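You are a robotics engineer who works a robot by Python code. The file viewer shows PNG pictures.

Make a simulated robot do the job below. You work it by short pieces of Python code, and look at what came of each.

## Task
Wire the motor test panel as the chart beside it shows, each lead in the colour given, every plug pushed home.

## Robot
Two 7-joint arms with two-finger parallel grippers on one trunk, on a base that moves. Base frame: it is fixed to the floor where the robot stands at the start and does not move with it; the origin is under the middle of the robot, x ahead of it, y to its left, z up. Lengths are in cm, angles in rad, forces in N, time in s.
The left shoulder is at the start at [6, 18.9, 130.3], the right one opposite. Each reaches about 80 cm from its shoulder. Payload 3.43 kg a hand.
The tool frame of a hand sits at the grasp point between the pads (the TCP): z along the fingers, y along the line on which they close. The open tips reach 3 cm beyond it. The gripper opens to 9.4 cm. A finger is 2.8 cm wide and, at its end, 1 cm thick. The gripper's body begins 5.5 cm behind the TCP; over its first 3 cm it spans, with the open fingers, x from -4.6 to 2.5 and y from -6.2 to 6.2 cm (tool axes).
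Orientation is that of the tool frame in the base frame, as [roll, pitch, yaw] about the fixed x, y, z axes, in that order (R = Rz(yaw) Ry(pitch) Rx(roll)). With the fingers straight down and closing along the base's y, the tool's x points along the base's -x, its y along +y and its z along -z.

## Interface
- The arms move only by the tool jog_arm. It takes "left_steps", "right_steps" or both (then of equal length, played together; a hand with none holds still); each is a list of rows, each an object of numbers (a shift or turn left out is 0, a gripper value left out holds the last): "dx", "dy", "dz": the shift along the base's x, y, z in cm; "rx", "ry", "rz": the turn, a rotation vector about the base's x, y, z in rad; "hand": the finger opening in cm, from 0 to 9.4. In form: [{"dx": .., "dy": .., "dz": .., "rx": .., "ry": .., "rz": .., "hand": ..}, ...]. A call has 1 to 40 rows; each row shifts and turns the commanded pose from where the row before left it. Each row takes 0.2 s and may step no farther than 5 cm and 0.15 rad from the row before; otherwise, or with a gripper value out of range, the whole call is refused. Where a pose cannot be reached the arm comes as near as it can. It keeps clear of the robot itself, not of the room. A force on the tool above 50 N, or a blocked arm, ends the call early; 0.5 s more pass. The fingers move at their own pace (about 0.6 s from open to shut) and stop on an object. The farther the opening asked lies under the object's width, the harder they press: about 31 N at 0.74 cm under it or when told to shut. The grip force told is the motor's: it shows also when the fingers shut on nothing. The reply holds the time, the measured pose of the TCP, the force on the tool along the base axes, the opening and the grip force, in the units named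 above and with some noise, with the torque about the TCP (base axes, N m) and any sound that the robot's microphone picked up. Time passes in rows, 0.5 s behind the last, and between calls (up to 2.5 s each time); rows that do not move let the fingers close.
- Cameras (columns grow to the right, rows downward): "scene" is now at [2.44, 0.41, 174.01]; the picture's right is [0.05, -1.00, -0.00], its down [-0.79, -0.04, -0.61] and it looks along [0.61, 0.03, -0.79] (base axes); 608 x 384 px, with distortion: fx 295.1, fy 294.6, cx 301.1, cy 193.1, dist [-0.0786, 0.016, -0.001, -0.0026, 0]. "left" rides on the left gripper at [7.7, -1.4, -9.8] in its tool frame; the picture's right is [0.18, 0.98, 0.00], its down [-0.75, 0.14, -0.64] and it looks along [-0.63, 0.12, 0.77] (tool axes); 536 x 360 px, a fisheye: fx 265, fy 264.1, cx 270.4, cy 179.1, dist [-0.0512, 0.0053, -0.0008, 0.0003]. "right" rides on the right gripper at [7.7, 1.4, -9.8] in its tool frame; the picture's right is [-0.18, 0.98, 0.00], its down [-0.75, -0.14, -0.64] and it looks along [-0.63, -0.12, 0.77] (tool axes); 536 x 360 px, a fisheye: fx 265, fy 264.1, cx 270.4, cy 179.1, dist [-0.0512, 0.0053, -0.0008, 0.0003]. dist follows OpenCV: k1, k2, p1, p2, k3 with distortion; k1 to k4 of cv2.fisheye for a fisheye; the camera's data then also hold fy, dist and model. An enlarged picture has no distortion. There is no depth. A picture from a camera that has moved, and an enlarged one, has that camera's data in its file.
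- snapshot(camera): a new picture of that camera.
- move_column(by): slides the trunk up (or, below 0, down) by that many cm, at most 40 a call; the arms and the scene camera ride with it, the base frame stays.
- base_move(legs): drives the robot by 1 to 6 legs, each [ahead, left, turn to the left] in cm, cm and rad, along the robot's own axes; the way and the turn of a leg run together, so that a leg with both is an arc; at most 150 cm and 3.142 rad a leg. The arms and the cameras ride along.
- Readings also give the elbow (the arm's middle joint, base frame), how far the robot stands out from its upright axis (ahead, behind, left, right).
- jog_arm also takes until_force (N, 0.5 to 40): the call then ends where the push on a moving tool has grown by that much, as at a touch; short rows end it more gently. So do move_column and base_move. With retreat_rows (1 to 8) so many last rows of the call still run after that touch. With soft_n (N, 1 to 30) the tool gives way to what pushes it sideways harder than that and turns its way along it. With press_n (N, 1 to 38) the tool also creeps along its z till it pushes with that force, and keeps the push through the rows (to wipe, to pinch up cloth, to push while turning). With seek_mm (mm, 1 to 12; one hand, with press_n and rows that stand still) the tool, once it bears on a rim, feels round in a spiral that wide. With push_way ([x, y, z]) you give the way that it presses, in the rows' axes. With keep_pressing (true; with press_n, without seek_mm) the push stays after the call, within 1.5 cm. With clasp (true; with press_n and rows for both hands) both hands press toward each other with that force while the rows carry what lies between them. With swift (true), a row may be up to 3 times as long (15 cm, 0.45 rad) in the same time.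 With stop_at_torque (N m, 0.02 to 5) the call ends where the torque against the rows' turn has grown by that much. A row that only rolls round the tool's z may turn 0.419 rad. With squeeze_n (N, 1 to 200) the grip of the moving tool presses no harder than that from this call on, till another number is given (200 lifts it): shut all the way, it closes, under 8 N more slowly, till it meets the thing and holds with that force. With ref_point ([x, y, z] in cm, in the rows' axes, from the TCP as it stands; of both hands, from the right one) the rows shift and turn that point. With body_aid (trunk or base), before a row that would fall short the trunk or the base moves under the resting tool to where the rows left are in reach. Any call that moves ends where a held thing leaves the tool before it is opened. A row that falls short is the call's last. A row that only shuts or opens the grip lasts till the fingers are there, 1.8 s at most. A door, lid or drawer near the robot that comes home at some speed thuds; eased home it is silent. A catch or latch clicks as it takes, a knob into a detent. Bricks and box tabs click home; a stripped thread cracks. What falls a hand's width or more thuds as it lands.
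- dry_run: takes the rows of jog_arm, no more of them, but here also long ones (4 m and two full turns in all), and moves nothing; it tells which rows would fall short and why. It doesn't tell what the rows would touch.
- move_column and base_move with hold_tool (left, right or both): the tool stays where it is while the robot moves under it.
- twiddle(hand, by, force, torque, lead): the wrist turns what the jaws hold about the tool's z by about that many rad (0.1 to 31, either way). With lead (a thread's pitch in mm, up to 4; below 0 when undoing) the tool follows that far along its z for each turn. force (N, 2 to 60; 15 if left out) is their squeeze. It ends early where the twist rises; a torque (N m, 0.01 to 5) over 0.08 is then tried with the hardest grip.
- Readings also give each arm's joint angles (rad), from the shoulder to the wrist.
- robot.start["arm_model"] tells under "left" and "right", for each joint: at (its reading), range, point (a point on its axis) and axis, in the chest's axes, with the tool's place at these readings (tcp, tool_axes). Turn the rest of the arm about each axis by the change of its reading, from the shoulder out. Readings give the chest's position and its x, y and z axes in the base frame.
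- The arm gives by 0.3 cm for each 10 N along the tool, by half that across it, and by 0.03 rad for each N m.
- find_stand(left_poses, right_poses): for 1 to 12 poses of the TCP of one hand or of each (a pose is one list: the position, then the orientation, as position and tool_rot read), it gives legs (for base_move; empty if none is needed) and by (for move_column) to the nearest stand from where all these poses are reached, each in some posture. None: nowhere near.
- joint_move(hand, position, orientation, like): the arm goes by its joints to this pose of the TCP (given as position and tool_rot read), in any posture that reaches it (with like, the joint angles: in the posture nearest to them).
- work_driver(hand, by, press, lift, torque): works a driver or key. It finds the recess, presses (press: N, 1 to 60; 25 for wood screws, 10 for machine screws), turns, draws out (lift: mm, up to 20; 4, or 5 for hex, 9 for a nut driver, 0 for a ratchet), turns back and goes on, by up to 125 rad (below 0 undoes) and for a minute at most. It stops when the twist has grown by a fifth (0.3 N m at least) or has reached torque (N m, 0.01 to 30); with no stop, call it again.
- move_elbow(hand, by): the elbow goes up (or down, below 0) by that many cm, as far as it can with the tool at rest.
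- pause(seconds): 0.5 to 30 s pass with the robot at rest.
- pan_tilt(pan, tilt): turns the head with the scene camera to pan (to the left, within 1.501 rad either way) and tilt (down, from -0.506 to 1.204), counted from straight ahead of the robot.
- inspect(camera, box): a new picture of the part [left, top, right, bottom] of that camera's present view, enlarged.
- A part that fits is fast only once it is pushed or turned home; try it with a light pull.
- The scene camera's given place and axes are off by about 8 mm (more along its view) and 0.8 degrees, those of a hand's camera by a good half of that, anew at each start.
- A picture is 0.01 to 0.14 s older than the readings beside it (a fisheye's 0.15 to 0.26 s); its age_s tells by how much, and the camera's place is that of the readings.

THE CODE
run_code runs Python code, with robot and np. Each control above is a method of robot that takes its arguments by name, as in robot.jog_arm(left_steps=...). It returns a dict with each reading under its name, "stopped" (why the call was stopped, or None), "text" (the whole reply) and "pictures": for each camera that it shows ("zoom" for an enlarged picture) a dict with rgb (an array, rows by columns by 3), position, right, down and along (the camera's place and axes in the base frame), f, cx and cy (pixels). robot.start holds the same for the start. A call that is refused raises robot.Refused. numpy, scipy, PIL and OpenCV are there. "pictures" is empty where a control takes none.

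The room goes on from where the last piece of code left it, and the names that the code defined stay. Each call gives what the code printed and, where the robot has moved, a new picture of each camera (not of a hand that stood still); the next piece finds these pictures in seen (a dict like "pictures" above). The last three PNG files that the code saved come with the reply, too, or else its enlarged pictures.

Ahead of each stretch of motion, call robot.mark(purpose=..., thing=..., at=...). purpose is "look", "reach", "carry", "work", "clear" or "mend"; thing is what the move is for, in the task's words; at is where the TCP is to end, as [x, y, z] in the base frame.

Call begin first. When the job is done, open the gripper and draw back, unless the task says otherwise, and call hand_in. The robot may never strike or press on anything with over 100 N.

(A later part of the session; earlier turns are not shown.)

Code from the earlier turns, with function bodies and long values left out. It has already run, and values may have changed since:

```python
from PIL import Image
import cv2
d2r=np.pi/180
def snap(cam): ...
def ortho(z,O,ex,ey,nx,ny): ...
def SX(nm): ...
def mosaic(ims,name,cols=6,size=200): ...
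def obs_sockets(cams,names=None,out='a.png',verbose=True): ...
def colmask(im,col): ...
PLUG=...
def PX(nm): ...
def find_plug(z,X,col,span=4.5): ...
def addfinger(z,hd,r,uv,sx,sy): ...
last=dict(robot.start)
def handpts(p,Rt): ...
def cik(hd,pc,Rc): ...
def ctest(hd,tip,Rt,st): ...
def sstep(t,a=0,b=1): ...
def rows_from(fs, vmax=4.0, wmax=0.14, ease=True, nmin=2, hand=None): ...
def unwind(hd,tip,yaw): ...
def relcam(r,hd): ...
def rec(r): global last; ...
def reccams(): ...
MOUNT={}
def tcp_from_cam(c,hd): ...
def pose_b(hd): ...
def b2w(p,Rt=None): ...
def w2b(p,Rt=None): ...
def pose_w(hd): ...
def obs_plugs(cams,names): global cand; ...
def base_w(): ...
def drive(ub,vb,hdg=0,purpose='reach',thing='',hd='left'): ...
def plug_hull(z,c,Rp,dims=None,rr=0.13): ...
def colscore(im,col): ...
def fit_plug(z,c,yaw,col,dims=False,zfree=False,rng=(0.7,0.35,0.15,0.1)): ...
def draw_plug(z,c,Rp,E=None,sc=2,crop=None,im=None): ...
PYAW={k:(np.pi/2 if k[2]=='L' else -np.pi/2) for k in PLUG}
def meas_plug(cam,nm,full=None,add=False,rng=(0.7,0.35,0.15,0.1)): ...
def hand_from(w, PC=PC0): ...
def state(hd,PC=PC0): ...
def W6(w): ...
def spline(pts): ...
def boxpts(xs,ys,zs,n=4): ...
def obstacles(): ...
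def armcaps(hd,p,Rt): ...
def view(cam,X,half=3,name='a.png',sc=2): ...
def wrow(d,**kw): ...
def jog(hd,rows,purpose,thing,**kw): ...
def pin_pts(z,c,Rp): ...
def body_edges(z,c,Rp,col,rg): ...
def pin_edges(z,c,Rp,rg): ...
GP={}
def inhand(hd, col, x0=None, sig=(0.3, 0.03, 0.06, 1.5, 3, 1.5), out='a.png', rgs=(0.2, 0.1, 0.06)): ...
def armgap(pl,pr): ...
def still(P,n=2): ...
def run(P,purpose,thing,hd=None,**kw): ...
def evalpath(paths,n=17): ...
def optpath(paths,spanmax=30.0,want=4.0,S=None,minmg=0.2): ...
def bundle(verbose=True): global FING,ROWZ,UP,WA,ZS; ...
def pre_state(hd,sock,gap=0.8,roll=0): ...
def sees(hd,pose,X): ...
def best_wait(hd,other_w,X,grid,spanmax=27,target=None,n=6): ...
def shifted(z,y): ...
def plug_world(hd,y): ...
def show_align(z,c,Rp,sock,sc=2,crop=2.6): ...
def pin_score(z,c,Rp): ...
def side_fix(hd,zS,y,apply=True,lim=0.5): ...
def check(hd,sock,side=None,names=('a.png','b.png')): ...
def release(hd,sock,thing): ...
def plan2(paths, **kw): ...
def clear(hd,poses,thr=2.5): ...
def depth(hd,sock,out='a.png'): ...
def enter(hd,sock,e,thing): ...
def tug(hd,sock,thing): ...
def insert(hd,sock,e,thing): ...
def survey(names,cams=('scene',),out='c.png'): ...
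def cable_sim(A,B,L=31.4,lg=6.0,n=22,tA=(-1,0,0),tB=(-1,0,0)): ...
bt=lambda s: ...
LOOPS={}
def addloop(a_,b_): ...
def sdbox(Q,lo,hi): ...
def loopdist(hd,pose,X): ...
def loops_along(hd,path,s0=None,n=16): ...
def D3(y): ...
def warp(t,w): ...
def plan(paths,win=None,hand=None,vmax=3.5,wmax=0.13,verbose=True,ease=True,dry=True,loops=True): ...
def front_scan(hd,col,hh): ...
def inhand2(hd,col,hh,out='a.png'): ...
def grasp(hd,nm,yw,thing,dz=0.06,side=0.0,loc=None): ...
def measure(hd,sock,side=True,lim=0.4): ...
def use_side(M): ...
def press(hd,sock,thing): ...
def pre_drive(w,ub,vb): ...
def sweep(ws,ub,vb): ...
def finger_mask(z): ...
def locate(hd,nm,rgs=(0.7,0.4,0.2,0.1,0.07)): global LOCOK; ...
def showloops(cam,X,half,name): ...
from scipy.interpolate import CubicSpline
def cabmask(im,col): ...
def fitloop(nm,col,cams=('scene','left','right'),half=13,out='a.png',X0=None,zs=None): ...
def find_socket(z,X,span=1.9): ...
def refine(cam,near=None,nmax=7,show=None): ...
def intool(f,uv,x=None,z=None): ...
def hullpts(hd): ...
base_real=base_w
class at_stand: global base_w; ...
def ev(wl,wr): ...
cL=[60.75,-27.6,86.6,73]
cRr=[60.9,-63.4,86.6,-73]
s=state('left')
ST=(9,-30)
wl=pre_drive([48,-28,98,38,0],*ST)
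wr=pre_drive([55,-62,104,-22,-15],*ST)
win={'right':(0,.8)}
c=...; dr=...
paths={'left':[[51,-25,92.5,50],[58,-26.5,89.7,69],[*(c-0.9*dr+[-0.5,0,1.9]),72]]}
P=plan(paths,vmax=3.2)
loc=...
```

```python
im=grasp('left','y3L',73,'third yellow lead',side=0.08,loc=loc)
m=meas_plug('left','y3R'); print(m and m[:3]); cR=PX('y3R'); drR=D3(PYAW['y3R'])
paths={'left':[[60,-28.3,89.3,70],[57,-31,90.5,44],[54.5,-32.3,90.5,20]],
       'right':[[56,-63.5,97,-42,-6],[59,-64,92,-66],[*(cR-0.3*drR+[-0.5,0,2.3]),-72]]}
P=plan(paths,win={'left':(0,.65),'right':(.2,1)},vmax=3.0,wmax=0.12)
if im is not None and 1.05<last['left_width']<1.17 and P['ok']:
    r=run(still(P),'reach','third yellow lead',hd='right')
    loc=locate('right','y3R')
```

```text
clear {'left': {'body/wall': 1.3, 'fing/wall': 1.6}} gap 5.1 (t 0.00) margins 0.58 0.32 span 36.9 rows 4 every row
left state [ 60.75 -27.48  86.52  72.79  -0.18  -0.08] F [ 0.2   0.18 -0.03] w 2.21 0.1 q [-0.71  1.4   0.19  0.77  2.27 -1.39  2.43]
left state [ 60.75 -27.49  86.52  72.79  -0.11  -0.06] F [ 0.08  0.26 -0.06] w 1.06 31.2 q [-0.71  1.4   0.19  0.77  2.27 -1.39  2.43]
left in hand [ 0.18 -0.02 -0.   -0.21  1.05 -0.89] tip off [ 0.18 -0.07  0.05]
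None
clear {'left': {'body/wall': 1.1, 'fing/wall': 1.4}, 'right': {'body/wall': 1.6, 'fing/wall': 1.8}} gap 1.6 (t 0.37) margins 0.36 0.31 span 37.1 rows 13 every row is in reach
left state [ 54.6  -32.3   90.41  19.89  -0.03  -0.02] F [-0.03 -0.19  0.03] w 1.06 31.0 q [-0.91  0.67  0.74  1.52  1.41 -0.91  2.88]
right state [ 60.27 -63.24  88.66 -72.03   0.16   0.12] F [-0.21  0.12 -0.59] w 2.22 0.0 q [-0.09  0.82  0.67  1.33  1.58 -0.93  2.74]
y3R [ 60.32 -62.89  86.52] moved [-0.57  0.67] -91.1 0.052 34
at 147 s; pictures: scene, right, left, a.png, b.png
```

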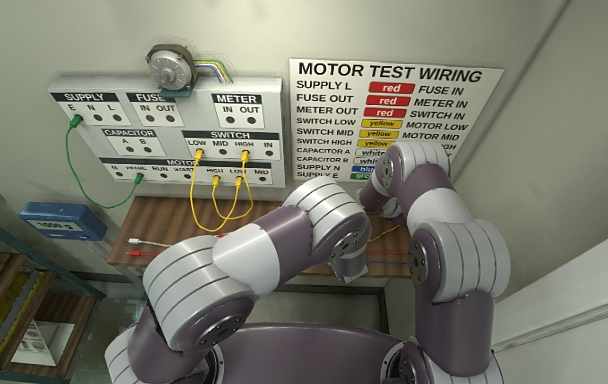

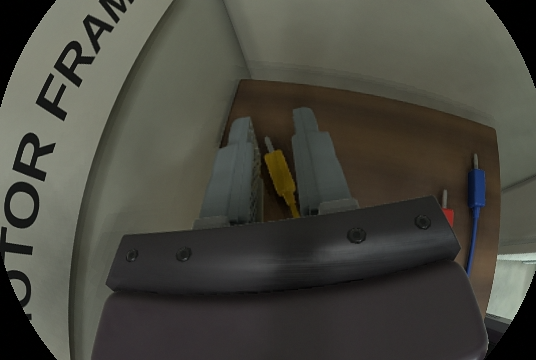

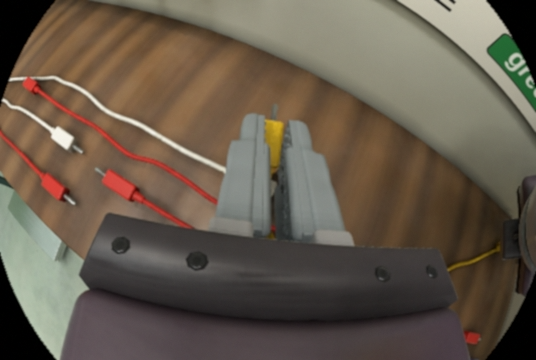

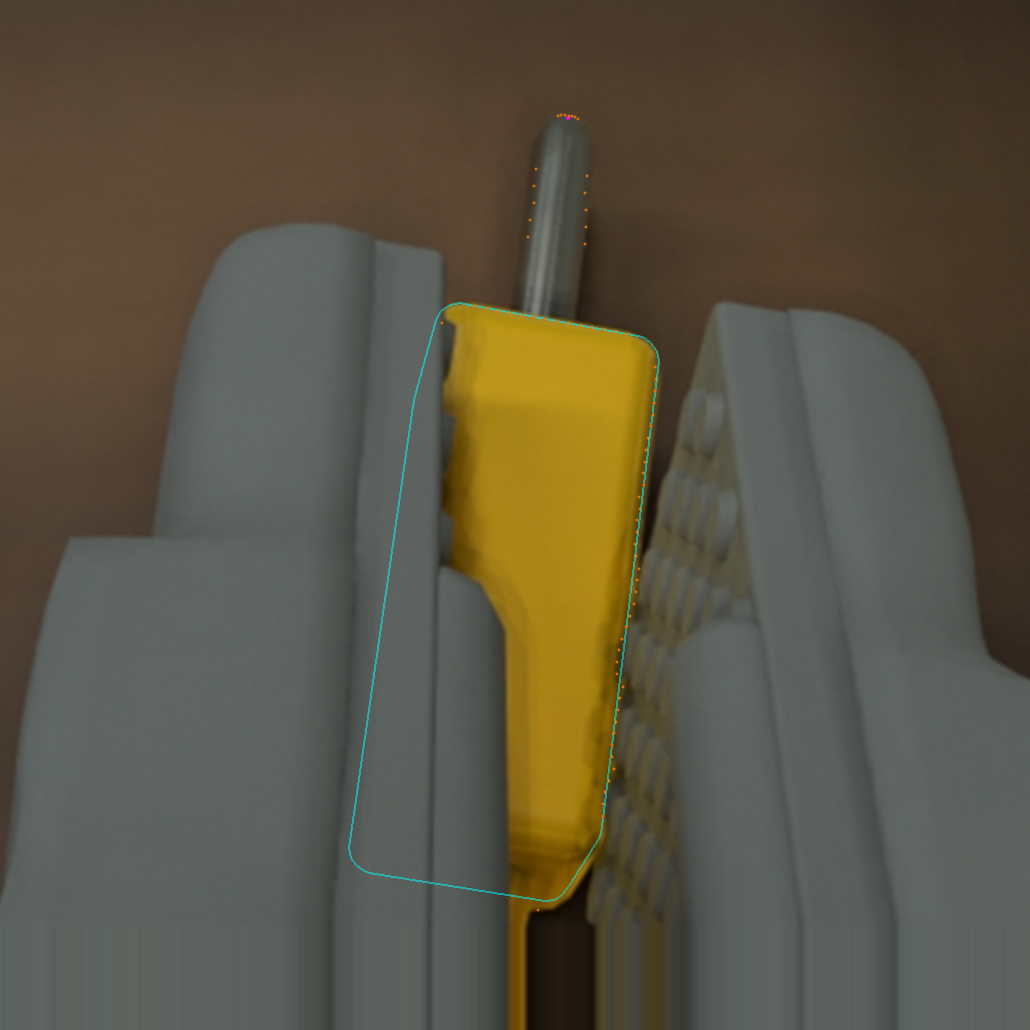

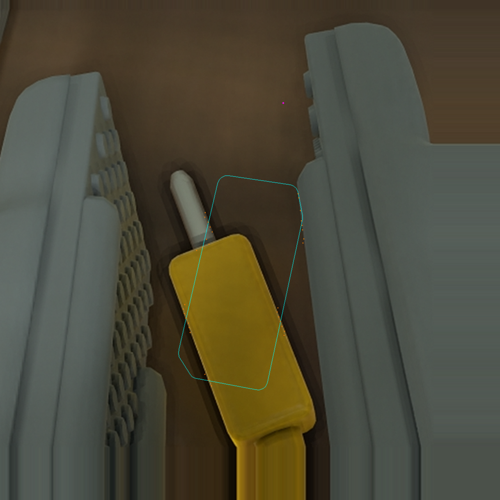

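```python
def coarse(cam,nm,span=5):
    z=view(cam,PX(nm),span,None); s=0.05;n=int(2*span/s);O=PX(nm)+[span,span,0]
    im=ortho(z,O,[0,-s,0],[-s,0,0],n,n); S=colscore(im,nm[0]); fm=ortho({**z,'rgb':np.repeat(finger_mask(z)[...,None]*255,3,2)},O,[0,-s,0],[-s,0,0],n,n)[...,0]>100
    lo=np.median(S[~fm]); hi=np.percentile(S[~fm],98.5); m=((S>lo+0.45*(hi-lo))&~fm).astype(np.float32); best=None
    for yw in PYAW[nm]+np.arange(-50,51,4)*d2r:
        k=np.zeros((81,81),np.float32); I,J=np.meshgrid(np.arange(81)-40,np.arange(81)-40); du,dv=-J*s,-I*s; a_=du*np.cos(yw)+dv*np.sin(yw); b_=-du*np.sin(yw)+dv*np.cos(yw)
        k[(np.abs(a_)<1.9)&(np.abs(b_)<1.05)]=-0.5; k[(np.abs(a_)<1.4)&(np.abs(b_)<0.65)]=1
        C=cv2.filter2D(m,-1,k,borderType=cv2.BORDER_CONSTANT); j,i=np.unravel_index(C.argmax(),C.shape)
        if best is None or C[j,i]>best[0]: best=(C[j,i],O[0]-j*s,O[1]-i*s,yw)
    PLUG[nm]=best[1:3]; PYAW[nm]=best[3]; print('coarse',nm,np.round(best[1:3],2),round(best[3]/d2r),round(best[0]*s*s,2))
def locate2(hd,nm,span=4):
    coarse(hd,nm,span); return locate(hd,nm,rgs=(0.35,0.2,0.1,0.07))
loc=locate2('right','y3R'); print(LOCOK)
for yw in(-62,-66,-70): ev(state('left'),[*loc[0],yw])
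```

```text
coarse y3R [ 60.23 -62.11] -60 3.17
y3R [ 60.15 -62.01  86.52] moved [-0.09  0.1 ] -59.3 0.017 101
True
[1.63 0.36 0.36] {} {'fing/wall': 2.4}
[1.65 0.36 0.41] {} {'fing/wall': 2.2}
[1.98 0.36 0.44] {} {'body/wall': 2.1, 'fing/wall': 2.1}
at 147 s; pictures: b.png
```

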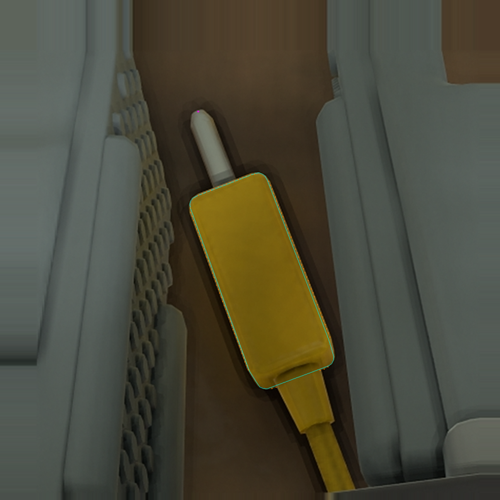

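```python
c,yaw,_=loc; T_=plan({'right':[[*(c+[0,0,0.9]),-69],[*c,-69]]},vmax=1.3)
if T_['ok']:
    im=grasp('right','y3R',-69,'third yellow lead',side=-0.08,dz=0.0,loc=loc)
    ST=(1,-14)
    wl=pre_drive([43,-3,118,6,14],*ST); wr=pre_drive([44,-24,104,0,0],*ST); print(np.array(wl),np.array(wr))
    paths={'left':[[53.5,-31.5,92,17,2],[51,-30,97,9,6],[50,-23,110,6,12],wl],
           'right':[[60,-62.3,90.3,-67],[59,-60,95,-36],[54,-48,101,-8],wr]}
    P=plan(paths,vmax=3.6,wmax=0.12); sweep({'left':wl,'right':wr},*ST)
```

```text
clear {'right': {'body/wall': 1.7, 'fing/wall': 1.9}} gap 1.8 (t 1.00) margins 0.36 0.43 span 28.9 rows 4 every row is in reach
clear {'right': {'body/wall': 1.7, 'fing/wall': 1.9}} gap 1.7 (t 1.00) margins 0.36 0.43 span 28.9 rows 4 every row
right state [ 60.04 -61.82  86.75 -68.92  -0.18   0.12] F [-0.21  0.05  0.04] w 2.22 0.1 q [-0.12  0.85  0.7   1.31  1.52 -0.92  2.8 ]
right state [ 60.04 -61.85  86.77 -68.92  -0.18   0.15] F [-0.01 -0.44  1.54] w 1.08 30.8 q [-0.12  0.85  0.7   1.31  1.52 -0.92  2.8 ]
right in hand [ 0.44 -0.   -0.24 -0.94  2.29 -1.21] tip off [ 0.44 -0.06 -0.13]
[ 50.73 -18.77 118.     6.    14.     0.  ] [ 51.73 -39.77 104.     0.     0.     0.  ]
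clear {'left': {}, 'right': {'body/wall': 2.3, 'fing/wall': 2.2}} gap 1.8 (t 0.00) margins 0.17 0.02 span 28.9 rows 13 every row is in reach
 sweep left {} {'pE-mFRAME': np.float64(23.2), 'sHIGH-mHIGH': np.float64(7.3), 'sLOW-mLOW': np.float64(11.0)}
 sweep right {} {'pE-mFRAME': np.float64(38.4), 'sHIGH-mHIGH': np.float64(8.7), 'sLOW-mLOW': np.float64(13.2)}
at 149 s; pictures: scene, right, a.png
```

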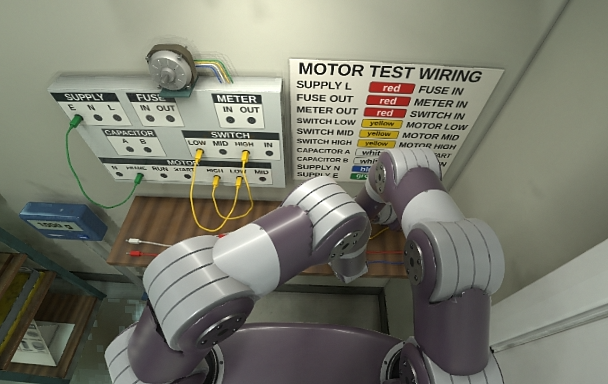

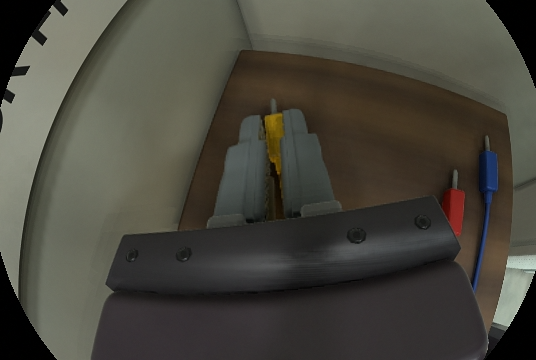

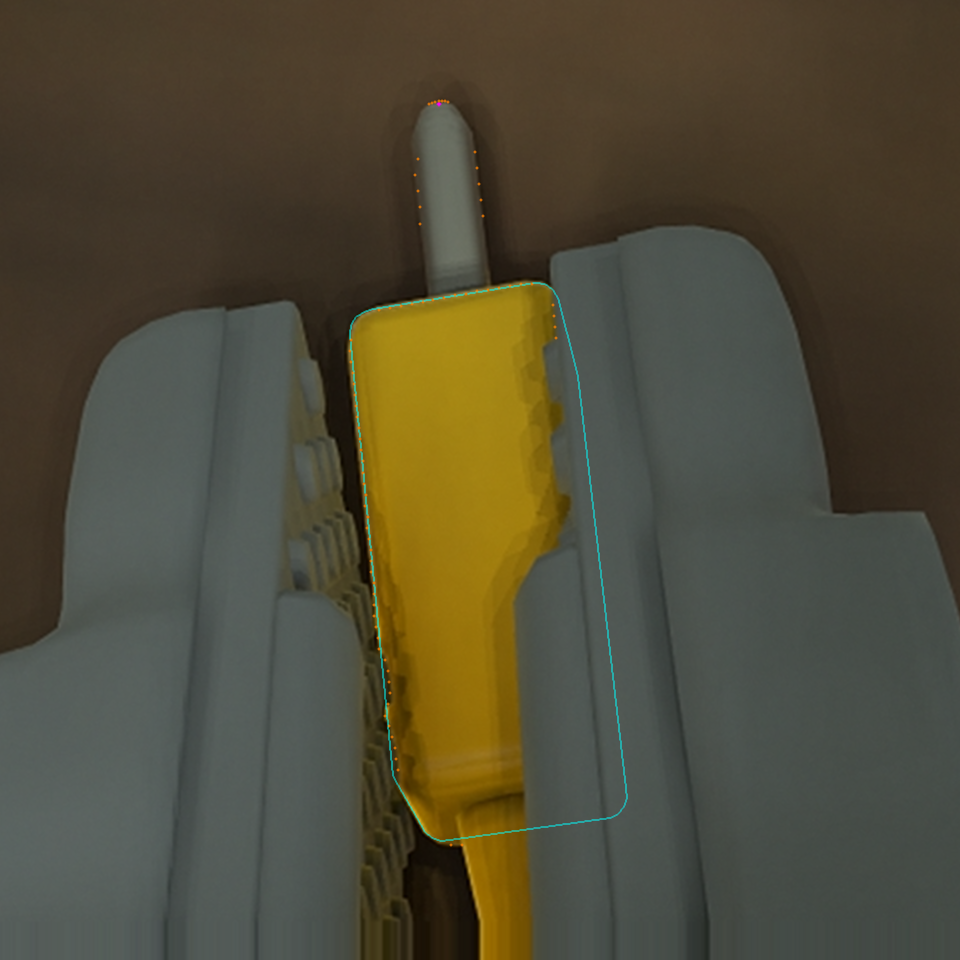

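```python
paths['right']=[[60,-62.5,90.3,-67],[59,-60.5,95,-37,-3],[54,-48.5,101,-9,-6],pre_drive([44,-24,104,0,-3],*ST)]
P=plan(paths,vmax=3.6,wmax=0.12)
if P['ok']:
    r=run(P,'carry','third yellow lead',hd='right')
    if not r['stopped']:
        r=drive(*ST,purpose='carry',thing='third yellow lead',hd='right'); print(state('left'),state('right'))
        X=fitloop('sLOW-mLOW','y',out='b.png',half=15); X=fitloop('sHIGH-mHIGH','y',out='c.png',half=15)
        _=inhand2('right','y',-0.24)
```

```text
clear {'left': {}, 'right': {'body/wall': 2.3, 'fing/wall': 2.2}} gap 1.8 (t 0.00) margins 0.17 0.11 span 29.1 rows 13 every row is in reach
left state [ 50.52 -18.39 118.07   6.32  13.86  -0.14] F [ 0.03 -0.54  0.4 ] w 1.06 31.2 q [-0.65 -0.25  0.34  2.32  1.57 -0.73  1.92]
right state [ 51.57 -39.97 103.88  -0.15  -3.13  -0.56] F [-0.35  0.54  0.2 ] w 1.08 31.0 q [-0.48 -0.15  0.91  2.17  0.62 -0.77  2.92]
drive None [  1.17 -13.75  -0.01]
[ 42.93  -2.81 118.15   6.24  13.9   -0.19] [ 44.   -24.54 103.85  -0.3   -2.88  -0.13]
sLOW-mLOW [[56.7, -3.7, 112.1], [53.8, -3.8, 111.1], [50.9, -4.6, 110.4], [48.1, -6.1, 109.8], [46.2, -8.4, 109.3], [47.1, -11.1, 108.3], [48.3, -11.7, 105.5], [49.0, -11.1, 102.5], [51.3, -11.3, 100.7], [54.1, -11.8, 101.8]]
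sHIGH-mHIGH [[56.7, -14.7, 112.1], [53.8, -15.4, 111.3], [52.0, -16.3, 108.9], [51.6, -16.5, 105.8], [51.7, -16.5, 102.6], [51.6, -15.1, 99.7], [51.3, -12.6, 97.9], [50.9, -9.5, 98.0], [51.9, -7.0, 99.6], [54.3, -6.3, 101.6]]
right in hand [ 0.45 -0.01 -0.24 -1.13  2.05 -1.13] tip off [ 0.44 -0.06 -0.14]
at 155 s; pictures: scene, right, left, b.png, c.png, a.png
```

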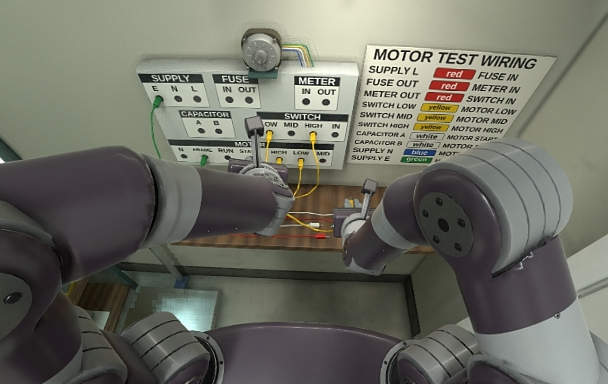

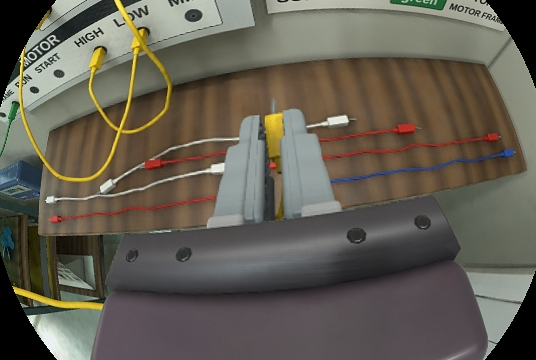

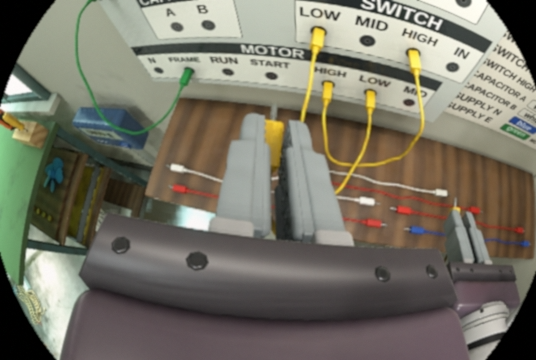

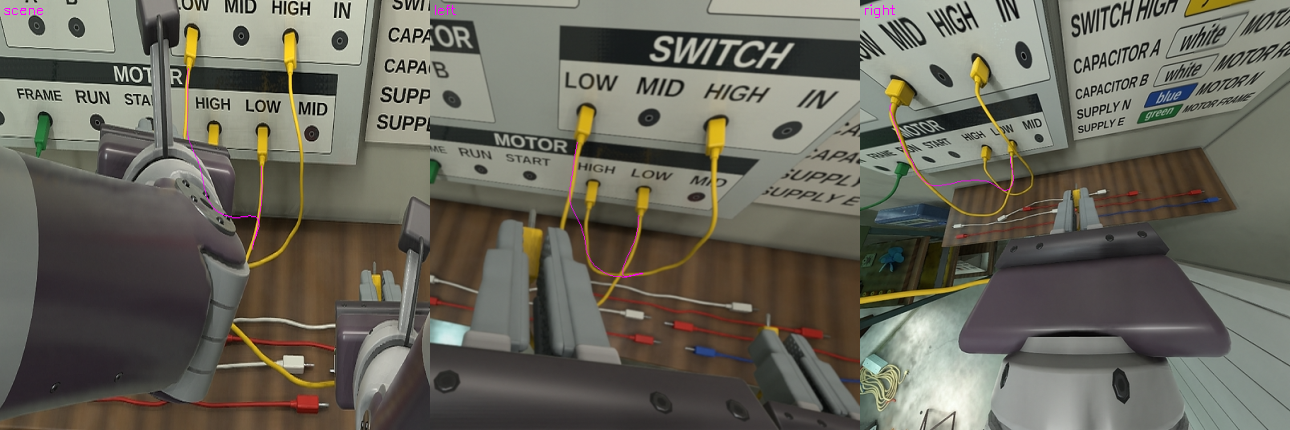

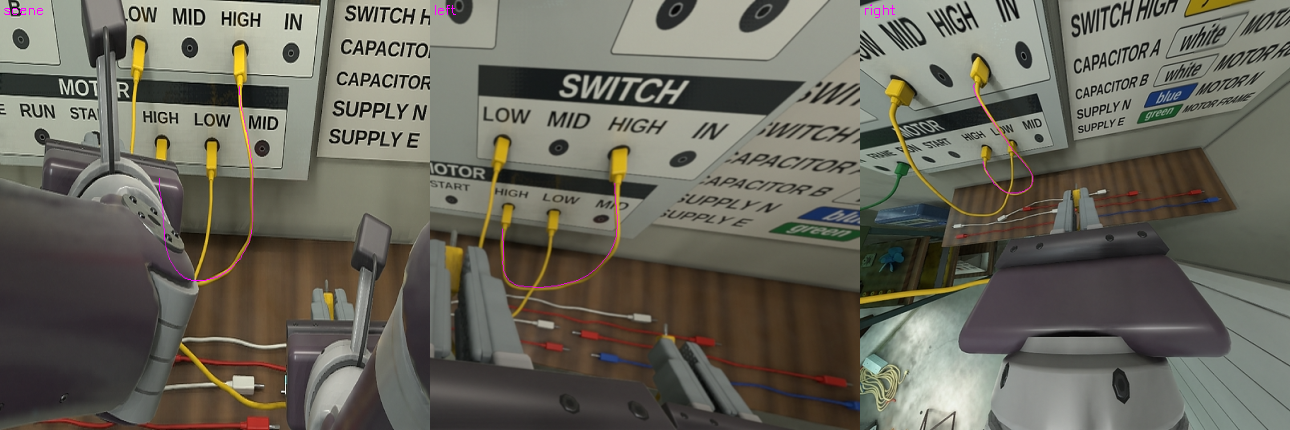

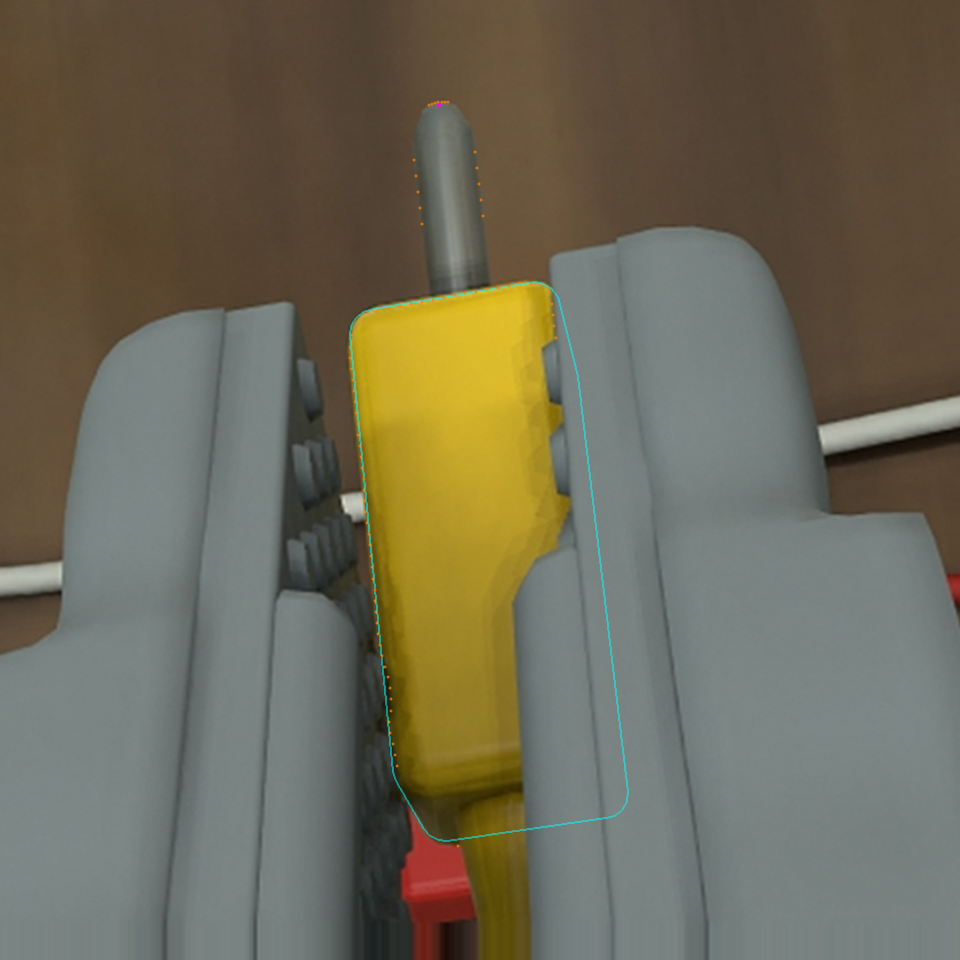

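```python
import inspect as _i
print(state('left'),state('right'),base_w())
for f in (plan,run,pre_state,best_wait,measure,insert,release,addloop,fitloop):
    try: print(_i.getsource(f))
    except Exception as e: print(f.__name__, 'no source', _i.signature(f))
print(LOOPS.keys())
for k in LOOPS: print(k,np.round(LOOPS[k],1).tolist())
print(GP)
```

```text
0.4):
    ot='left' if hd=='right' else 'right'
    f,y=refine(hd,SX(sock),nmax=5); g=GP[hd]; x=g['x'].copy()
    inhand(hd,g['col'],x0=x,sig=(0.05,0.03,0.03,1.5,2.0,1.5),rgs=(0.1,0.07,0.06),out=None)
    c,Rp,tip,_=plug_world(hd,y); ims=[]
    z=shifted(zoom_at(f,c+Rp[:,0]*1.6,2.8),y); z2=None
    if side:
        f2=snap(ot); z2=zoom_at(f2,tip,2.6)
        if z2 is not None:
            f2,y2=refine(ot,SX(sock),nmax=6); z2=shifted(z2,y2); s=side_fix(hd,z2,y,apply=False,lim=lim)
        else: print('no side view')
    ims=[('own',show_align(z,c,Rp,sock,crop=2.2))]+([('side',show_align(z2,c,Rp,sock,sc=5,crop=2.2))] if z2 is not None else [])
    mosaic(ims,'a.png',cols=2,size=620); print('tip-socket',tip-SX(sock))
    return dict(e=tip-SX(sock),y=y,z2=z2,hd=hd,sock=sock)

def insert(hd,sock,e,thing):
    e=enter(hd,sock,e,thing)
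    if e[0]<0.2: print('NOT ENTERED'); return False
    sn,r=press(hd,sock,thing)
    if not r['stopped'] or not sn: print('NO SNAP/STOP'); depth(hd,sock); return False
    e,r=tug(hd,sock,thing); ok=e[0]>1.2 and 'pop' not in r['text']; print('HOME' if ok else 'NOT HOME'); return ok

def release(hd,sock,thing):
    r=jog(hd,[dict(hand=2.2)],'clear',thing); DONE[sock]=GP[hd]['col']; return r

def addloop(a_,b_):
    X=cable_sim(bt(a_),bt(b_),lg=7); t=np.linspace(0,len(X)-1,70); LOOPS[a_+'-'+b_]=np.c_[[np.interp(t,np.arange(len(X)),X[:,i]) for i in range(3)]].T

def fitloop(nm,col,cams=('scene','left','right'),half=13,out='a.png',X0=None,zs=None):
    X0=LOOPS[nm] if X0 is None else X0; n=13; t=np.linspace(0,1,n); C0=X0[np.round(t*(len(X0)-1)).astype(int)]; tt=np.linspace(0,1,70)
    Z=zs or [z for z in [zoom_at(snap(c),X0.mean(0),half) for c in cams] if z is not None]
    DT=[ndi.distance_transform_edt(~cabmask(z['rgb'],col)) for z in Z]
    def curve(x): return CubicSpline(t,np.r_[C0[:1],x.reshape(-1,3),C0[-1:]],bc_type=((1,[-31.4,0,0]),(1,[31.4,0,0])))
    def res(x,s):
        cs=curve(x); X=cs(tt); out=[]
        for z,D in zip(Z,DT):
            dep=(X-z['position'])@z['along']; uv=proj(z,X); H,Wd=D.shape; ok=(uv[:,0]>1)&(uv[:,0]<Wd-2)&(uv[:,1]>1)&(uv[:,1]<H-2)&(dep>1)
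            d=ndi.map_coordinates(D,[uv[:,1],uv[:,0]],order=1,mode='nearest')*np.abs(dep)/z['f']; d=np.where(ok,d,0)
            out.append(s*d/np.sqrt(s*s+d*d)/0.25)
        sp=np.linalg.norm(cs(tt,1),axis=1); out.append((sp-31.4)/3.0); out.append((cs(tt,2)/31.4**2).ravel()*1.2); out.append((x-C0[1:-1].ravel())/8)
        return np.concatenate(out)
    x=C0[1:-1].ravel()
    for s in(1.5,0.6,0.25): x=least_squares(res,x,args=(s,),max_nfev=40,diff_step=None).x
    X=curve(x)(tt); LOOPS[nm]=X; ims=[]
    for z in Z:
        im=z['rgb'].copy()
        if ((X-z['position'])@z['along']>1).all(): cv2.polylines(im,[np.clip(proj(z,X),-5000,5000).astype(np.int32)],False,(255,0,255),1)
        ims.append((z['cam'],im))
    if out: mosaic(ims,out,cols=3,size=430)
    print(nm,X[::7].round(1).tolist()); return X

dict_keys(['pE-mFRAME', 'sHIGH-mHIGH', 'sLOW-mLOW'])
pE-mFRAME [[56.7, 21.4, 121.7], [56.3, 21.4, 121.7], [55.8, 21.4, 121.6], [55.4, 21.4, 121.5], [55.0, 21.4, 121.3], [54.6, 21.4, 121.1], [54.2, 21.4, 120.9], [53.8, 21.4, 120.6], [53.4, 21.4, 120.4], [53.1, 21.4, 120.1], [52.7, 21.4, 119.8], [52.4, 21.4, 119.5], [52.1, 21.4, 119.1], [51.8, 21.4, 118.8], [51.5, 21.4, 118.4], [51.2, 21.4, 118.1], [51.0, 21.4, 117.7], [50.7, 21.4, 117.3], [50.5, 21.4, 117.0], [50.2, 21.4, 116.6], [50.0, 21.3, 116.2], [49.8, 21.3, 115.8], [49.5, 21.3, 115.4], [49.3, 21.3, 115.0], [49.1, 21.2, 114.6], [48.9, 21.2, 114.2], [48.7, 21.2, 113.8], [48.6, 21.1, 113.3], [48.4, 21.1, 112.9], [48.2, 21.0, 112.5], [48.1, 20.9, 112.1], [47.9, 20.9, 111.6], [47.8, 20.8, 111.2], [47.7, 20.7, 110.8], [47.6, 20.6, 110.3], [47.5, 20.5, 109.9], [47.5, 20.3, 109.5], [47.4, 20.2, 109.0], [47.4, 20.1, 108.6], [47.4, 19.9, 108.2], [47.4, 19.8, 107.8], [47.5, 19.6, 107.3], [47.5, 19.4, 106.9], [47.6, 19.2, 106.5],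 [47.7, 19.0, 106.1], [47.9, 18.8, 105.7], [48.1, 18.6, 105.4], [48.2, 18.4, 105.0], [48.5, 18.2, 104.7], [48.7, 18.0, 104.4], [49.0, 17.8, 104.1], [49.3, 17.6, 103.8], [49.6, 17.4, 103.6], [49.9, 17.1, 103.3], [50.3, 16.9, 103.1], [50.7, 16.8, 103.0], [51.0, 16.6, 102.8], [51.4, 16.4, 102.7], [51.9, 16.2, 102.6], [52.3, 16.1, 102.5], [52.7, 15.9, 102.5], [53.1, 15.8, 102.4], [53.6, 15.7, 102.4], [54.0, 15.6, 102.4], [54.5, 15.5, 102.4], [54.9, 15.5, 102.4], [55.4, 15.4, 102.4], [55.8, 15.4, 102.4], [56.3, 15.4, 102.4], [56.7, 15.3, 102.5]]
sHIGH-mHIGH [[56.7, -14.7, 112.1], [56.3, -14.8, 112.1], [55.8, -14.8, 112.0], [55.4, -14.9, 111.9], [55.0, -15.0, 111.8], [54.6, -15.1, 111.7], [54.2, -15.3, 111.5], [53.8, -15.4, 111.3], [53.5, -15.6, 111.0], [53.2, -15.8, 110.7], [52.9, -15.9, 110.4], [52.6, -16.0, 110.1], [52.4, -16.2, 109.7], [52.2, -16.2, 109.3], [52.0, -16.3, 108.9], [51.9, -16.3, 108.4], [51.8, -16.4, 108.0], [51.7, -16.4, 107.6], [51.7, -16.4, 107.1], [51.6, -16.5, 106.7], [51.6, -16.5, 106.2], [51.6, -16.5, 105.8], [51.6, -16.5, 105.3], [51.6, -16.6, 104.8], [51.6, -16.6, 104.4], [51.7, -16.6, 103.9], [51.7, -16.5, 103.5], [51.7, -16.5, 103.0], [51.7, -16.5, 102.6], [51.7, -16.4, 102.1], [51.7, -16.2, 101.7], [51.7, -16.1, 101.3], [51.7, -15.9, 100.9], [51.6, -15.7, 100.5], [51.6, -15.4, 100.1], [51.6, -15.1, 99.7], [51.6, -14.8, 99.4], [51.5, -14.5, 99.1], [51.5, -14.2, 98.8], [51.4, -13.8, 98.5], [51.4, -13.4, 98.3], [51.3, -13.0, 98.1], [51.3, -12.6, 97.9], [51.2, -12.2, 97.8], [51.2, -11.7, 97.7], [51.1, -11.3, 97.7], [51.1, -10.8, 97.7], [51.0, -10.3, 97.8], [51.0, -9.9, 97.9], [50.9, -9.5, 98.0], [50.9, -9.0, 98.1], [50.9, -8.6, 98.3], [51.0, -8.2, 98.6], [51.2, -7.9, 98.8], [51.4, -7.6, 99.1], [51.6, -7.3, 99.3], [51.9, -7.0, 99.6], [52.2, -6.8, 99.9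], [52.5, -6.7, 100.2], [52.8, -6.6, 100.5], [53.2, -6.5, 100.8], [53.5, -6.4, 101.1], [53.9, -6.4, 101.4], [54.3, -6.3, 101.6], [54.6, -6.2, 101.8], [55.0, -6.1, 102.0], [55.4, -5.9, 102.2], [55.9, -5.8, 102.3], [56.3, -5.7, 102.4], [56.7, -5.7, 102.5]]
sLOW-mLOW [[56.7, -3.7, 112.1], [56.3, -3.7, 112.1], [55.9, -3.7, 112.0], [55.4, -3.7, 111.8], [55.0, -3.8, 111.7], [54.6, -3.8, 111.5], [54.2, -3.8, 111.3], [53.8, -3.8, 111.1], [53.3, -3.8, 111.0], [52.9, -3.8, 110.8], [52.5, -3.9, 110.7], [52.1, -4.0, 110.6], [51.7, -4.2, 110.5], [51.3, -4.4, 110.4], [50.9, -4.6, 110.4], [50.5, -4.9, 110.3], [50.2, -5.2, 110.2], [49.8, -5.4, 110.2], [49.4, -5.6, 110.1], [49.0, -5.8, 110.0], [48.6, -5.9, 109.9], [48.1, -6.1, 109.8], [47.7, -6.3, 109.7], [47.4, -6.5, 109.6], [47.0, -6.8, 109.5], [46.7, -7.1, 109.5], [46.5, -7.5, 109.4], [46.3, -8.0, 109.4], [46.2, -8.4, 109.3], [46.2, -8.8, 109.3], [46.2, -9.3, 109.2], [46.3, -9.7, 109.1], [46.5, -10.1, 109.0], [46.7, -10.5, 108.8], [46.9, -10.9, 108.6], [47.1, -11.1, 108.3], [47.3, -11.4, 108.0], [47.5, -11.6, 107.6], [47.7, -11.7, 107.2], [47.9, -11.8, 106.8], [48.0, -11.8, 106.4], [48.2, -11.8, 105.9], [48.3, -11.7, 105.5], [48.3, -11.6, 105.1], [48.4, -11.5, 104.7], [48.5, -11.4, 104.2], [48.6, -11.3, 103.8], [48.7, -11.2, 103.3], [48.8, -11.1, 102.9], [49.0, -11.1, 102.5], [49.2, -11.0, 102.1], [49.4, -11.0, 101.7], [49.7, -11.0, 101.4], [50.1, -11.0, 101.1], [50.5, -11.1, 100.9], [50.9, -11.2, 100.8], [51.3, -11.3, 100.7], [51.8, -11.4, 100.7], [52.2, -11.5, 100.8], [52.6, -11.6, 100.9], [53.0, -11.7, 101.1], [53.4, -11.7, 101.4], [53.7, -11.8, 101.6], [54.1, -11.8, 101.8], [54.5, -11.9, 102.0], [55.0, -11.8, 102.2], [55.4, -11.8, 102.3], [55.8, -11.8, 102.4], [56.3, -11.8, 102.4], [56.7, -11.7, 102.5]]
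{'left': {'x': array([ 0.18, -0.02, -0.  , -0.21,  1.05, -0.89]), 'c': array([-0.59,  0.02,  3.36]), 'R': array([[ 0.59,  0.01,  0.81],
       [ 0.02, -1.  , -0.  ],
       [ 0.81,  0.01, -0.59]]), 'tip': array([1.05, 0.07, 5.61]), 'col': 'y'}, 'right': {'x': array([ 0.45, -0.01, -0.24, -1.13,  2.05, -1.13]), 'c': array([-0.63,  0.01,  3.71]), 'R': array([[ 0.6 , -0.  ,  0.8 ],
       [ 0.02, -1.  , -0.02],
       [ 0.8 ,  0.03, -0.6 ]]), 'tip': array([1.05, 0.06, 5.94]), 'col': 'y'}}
at 155 s; pictures: none, as the robot has not moved
```

```python
print(state('left'),state('right'),base_w())
```

```text
[ 42.93  -2.81 118.15   6.24  13.9   -0.19] [ 44.   -24.54 103.85  -0.3   -2.88  -0.13] (np.float64(1.1715710981222704), np.float64(-13.747851510765038), np.float64(-0.010259358858732526))
at 155 s; pictures: none, as the robot has not moved
```

```python
pts=np.array([[56.7,-3.7,112.1],[53.8,-3.6,111],[51,-3.3,109.4],[48.4,-3.6,107.4],[46.3,-4.2,105.2],[45,-5.8,102.7],[45.9,-8.1,100.9],[48.4,-9.8,100.2],[51.3,-11,100.5],[54.1,-11.8,101.7],[56.7,-11.74,102.45]])
def setloop(nm,pts):
    s=np.r_[0,np.cumsum(np.linalg.norm(np.diff(pts,axis=0),axis=1))]; LOOPS[nm]=CubicSpline(s,pts)(np.linspace(0,s[-1],70))
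setloop('sLOW-mLOW',pts)
showloops('scene',np.array([52,-12,108.]),18,'a.png')
Image.fromarray(snap('right')['rgb']).resize((1072,720)).save('b.png')
Image.fromarray(snap('left')['rgb']).resize((1072,720)).save('c.png')
```

```text
at 155 s; pictures: a.png, b.png, c.png
```

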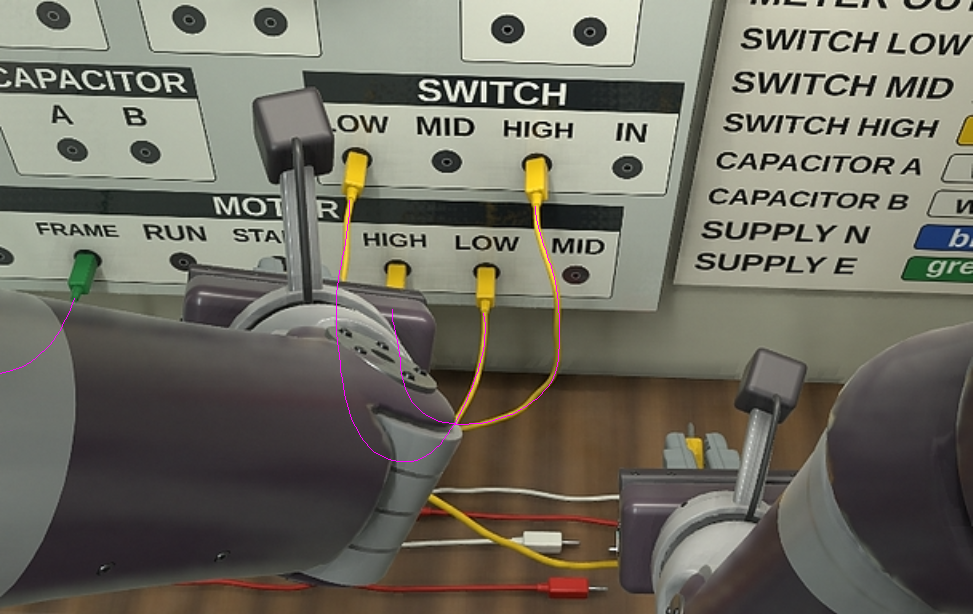

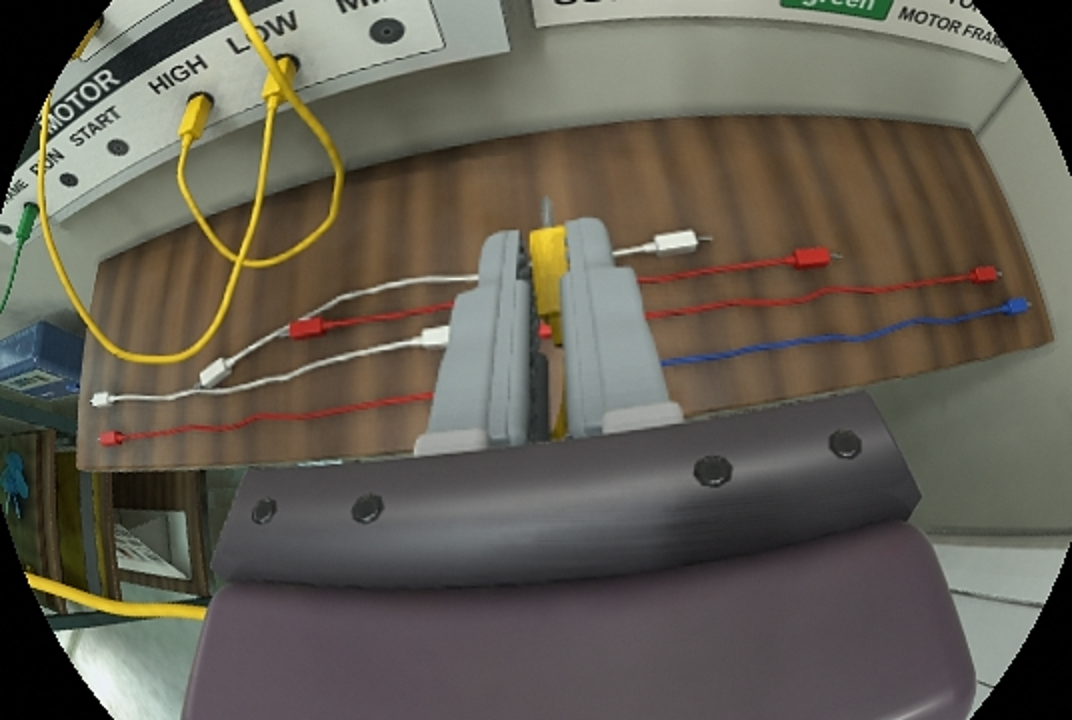

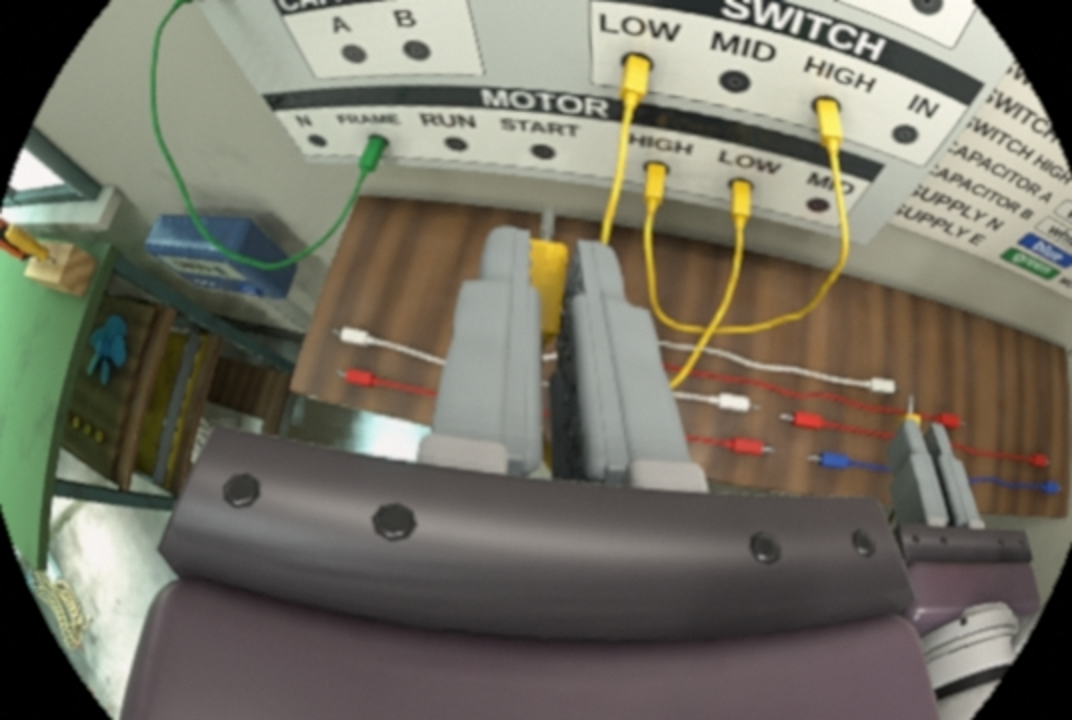

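```python
for roll in (-3,5,12):
    wr=pre_state('right','mMID',0.7,roll)
    print(roll,wr.round(2))
    wl=[47.5,-1.5,119,4,14,0]
    P=plan({'right':[[50,-23.5,103.2,0,roll*0.3,0],[56.2,-22,102.7,0,roll*0.8,0],wr+[0,-1.5,0,0,0,0],wr],'left':[wl]})
```

```text
-3 [ 56.46 -17.73 102.67   0.71  -3.    -1.47]
clear {'right': {}, 'left': {}} gap 5.7 (t 1.00) margins 0.15 0.09 span 26.7 rows 6 every row is in reach
  loop right sHIGH-mHIGH . . . . . . . . . . . . f0.4 f-0.1 f-0.7 f-1.3
5 [ 56.46 -17.76 102.67   0.91   5.    -1.36]
clear {'right': {}, 'left': {}} gap 7.6 (t 1.00) margins 0.15 0.08 span 26.7 rows 6 every row is in reach
  loop right sHIGH-mHIGH . . . . . . . . . . . . . f0.3 f-0.2 f-0.7
12 [ 56.46 -17.79 102.67   1.07  12.    -1.24]
clear {'right': {}, 'left': {}} gap 8.7 (t 0.00) margins 0.15 -0.01 span 26.7 rows 6 every row is in reach
  loop right sHIGH-mHIGH . . . . . . . . . . . . . . f0.1 f-0.3
at 155 s; pictures: scene
```

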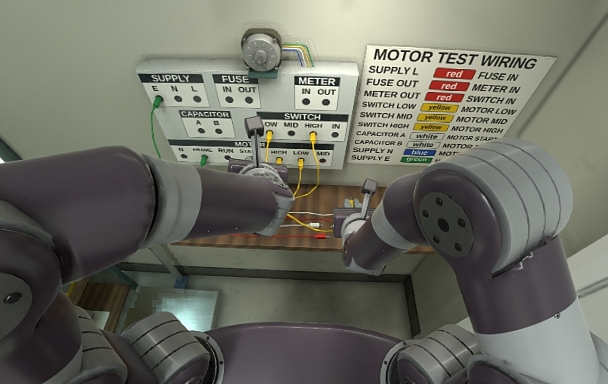

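```python
for roll in (-10,-3,2,5,8):
    wr=pre_state('right','mMID',0.7,roll)
    print(roll,[round(armcaps('right',*hand_from(W6(w)))[1],2) for w in ([50,-23.5,103.2,0,roll*0.3,0],[56.2,-22,102.7,0,roll*.8,0],wr,wr+[2.4,0,0,0,0,0])])
print(round(armcaps('right',*hand_from(state('right')))[1],2),round(armcaps('left',*hand_from(state('left')))[1],2))
for wl in ([47.5,-1.5,119,4,14,0],[47.5,-1.5,119,4,20,0],[49,-1.5,119,0,20,0],[49,0,118,0,20,0]):
    ps=hand_from(W6(wl)); print(wl,round(armcaps('left',*ps)[1],2),sees('left',ps,SX('mMID')-[1,0,0]))
```

```text
-10 [np.float64(0.18), np.float64(0.42), np.float64(0.57), np.float64(0.64)]
-3 [np.float64(0.14), np.float64(0.31), np.float64(0.44), np.float64(0.49)]
2 [np.float64(0.09), np.float64(0.21), np.float64(0.33), np.float64(0.39)]
5 [np.float64(0.08), np.float64(0.16), np.float64(0.26), np.float64(0.32)]
8 [np.float64(0.05), np.float64(0.1), np.float64(0.19), np.float64(0.25)]
0.09 0.15
[47.5, -1.5, 119, 4, 14, 0] 0.22 (True, array([410.81, 134.37]))
[47.5, -1.5, 119, 4, 20, 0] 0.26 (True, array([425.94, 130.08]))
[49, -1.5, 119, 0, 20, 0] 0.26 (True, array([421.21, 131.8 ]))
[49, 0, 118, 0, 20, 0] 0.26 (True, array([433.14, 129.48]))
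at 155 s; pictures: none, as the robot has not moved
```

```python
wr=pre_state('right','mMID',0.7,7)
wl=[48,-1.5,119,3,17,0]
P=plan({'right':[[50,-23.5,103.2,0,-3,0],[56.2,-22,102.7,0,3,0],wr+[0,-1.5,0,0,0,0],wr],'left':[wl]},vmax=3.0)
assert P['ok']
r=run(still(P,2),'carry','yellow lead to MOTOR MID',hd='right')
M=measure('right','mMID')
```

```text
clear {'right': {}, 'left': {}} gap 8.1 (t 1.00) margins 0.15 0.09 span 26.6 rows 7 every row is in reach
  loop right sHIGH-mHIGH . . . . . . . . . . . . . f0.4 f-0.1 f-0.6
left state [ 48.14  -1.72 119.01   3.08  16.99   0.12] F [-0.15 -0.22 -0.05] w 1.06 31.0 q [-0.48 -0.14  0.29  2.23  1.46 -0.61  1.82]
right state [ 56.4  -17.71 102.38   1.04   6.9   -1.15] F [ 0.14  0.21 -0.34] w 1.08 31.3 q [-0.41  0.12  0.93  1.6   0.53 -0.49  3.  ]
right refined ['mMID', 'mLOW', 'sMID', 'mSTART', 'sLOW'] [ 0.04 -0.03  0.12] rms 0.006
right in hand [ 0.45 -0.02 -0.24 -1.95  1.73 -0.98] tip off [ 0.44 -0.06 -0.15]
left refined ['mMID', 'sIN', 'mLOW', 'sMID', 'sHIGH', 'mHIGH'] [ 0.02  0.35 -0.01] rms 0.011
side view: shift along ray 0.04 ->  [ 0.02  0.01 -0.03] score 0.47 0.32
tip-socket [-0.72  0.03 -0.18]
at 158 s; pictures: scene, right, left, a.png
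```

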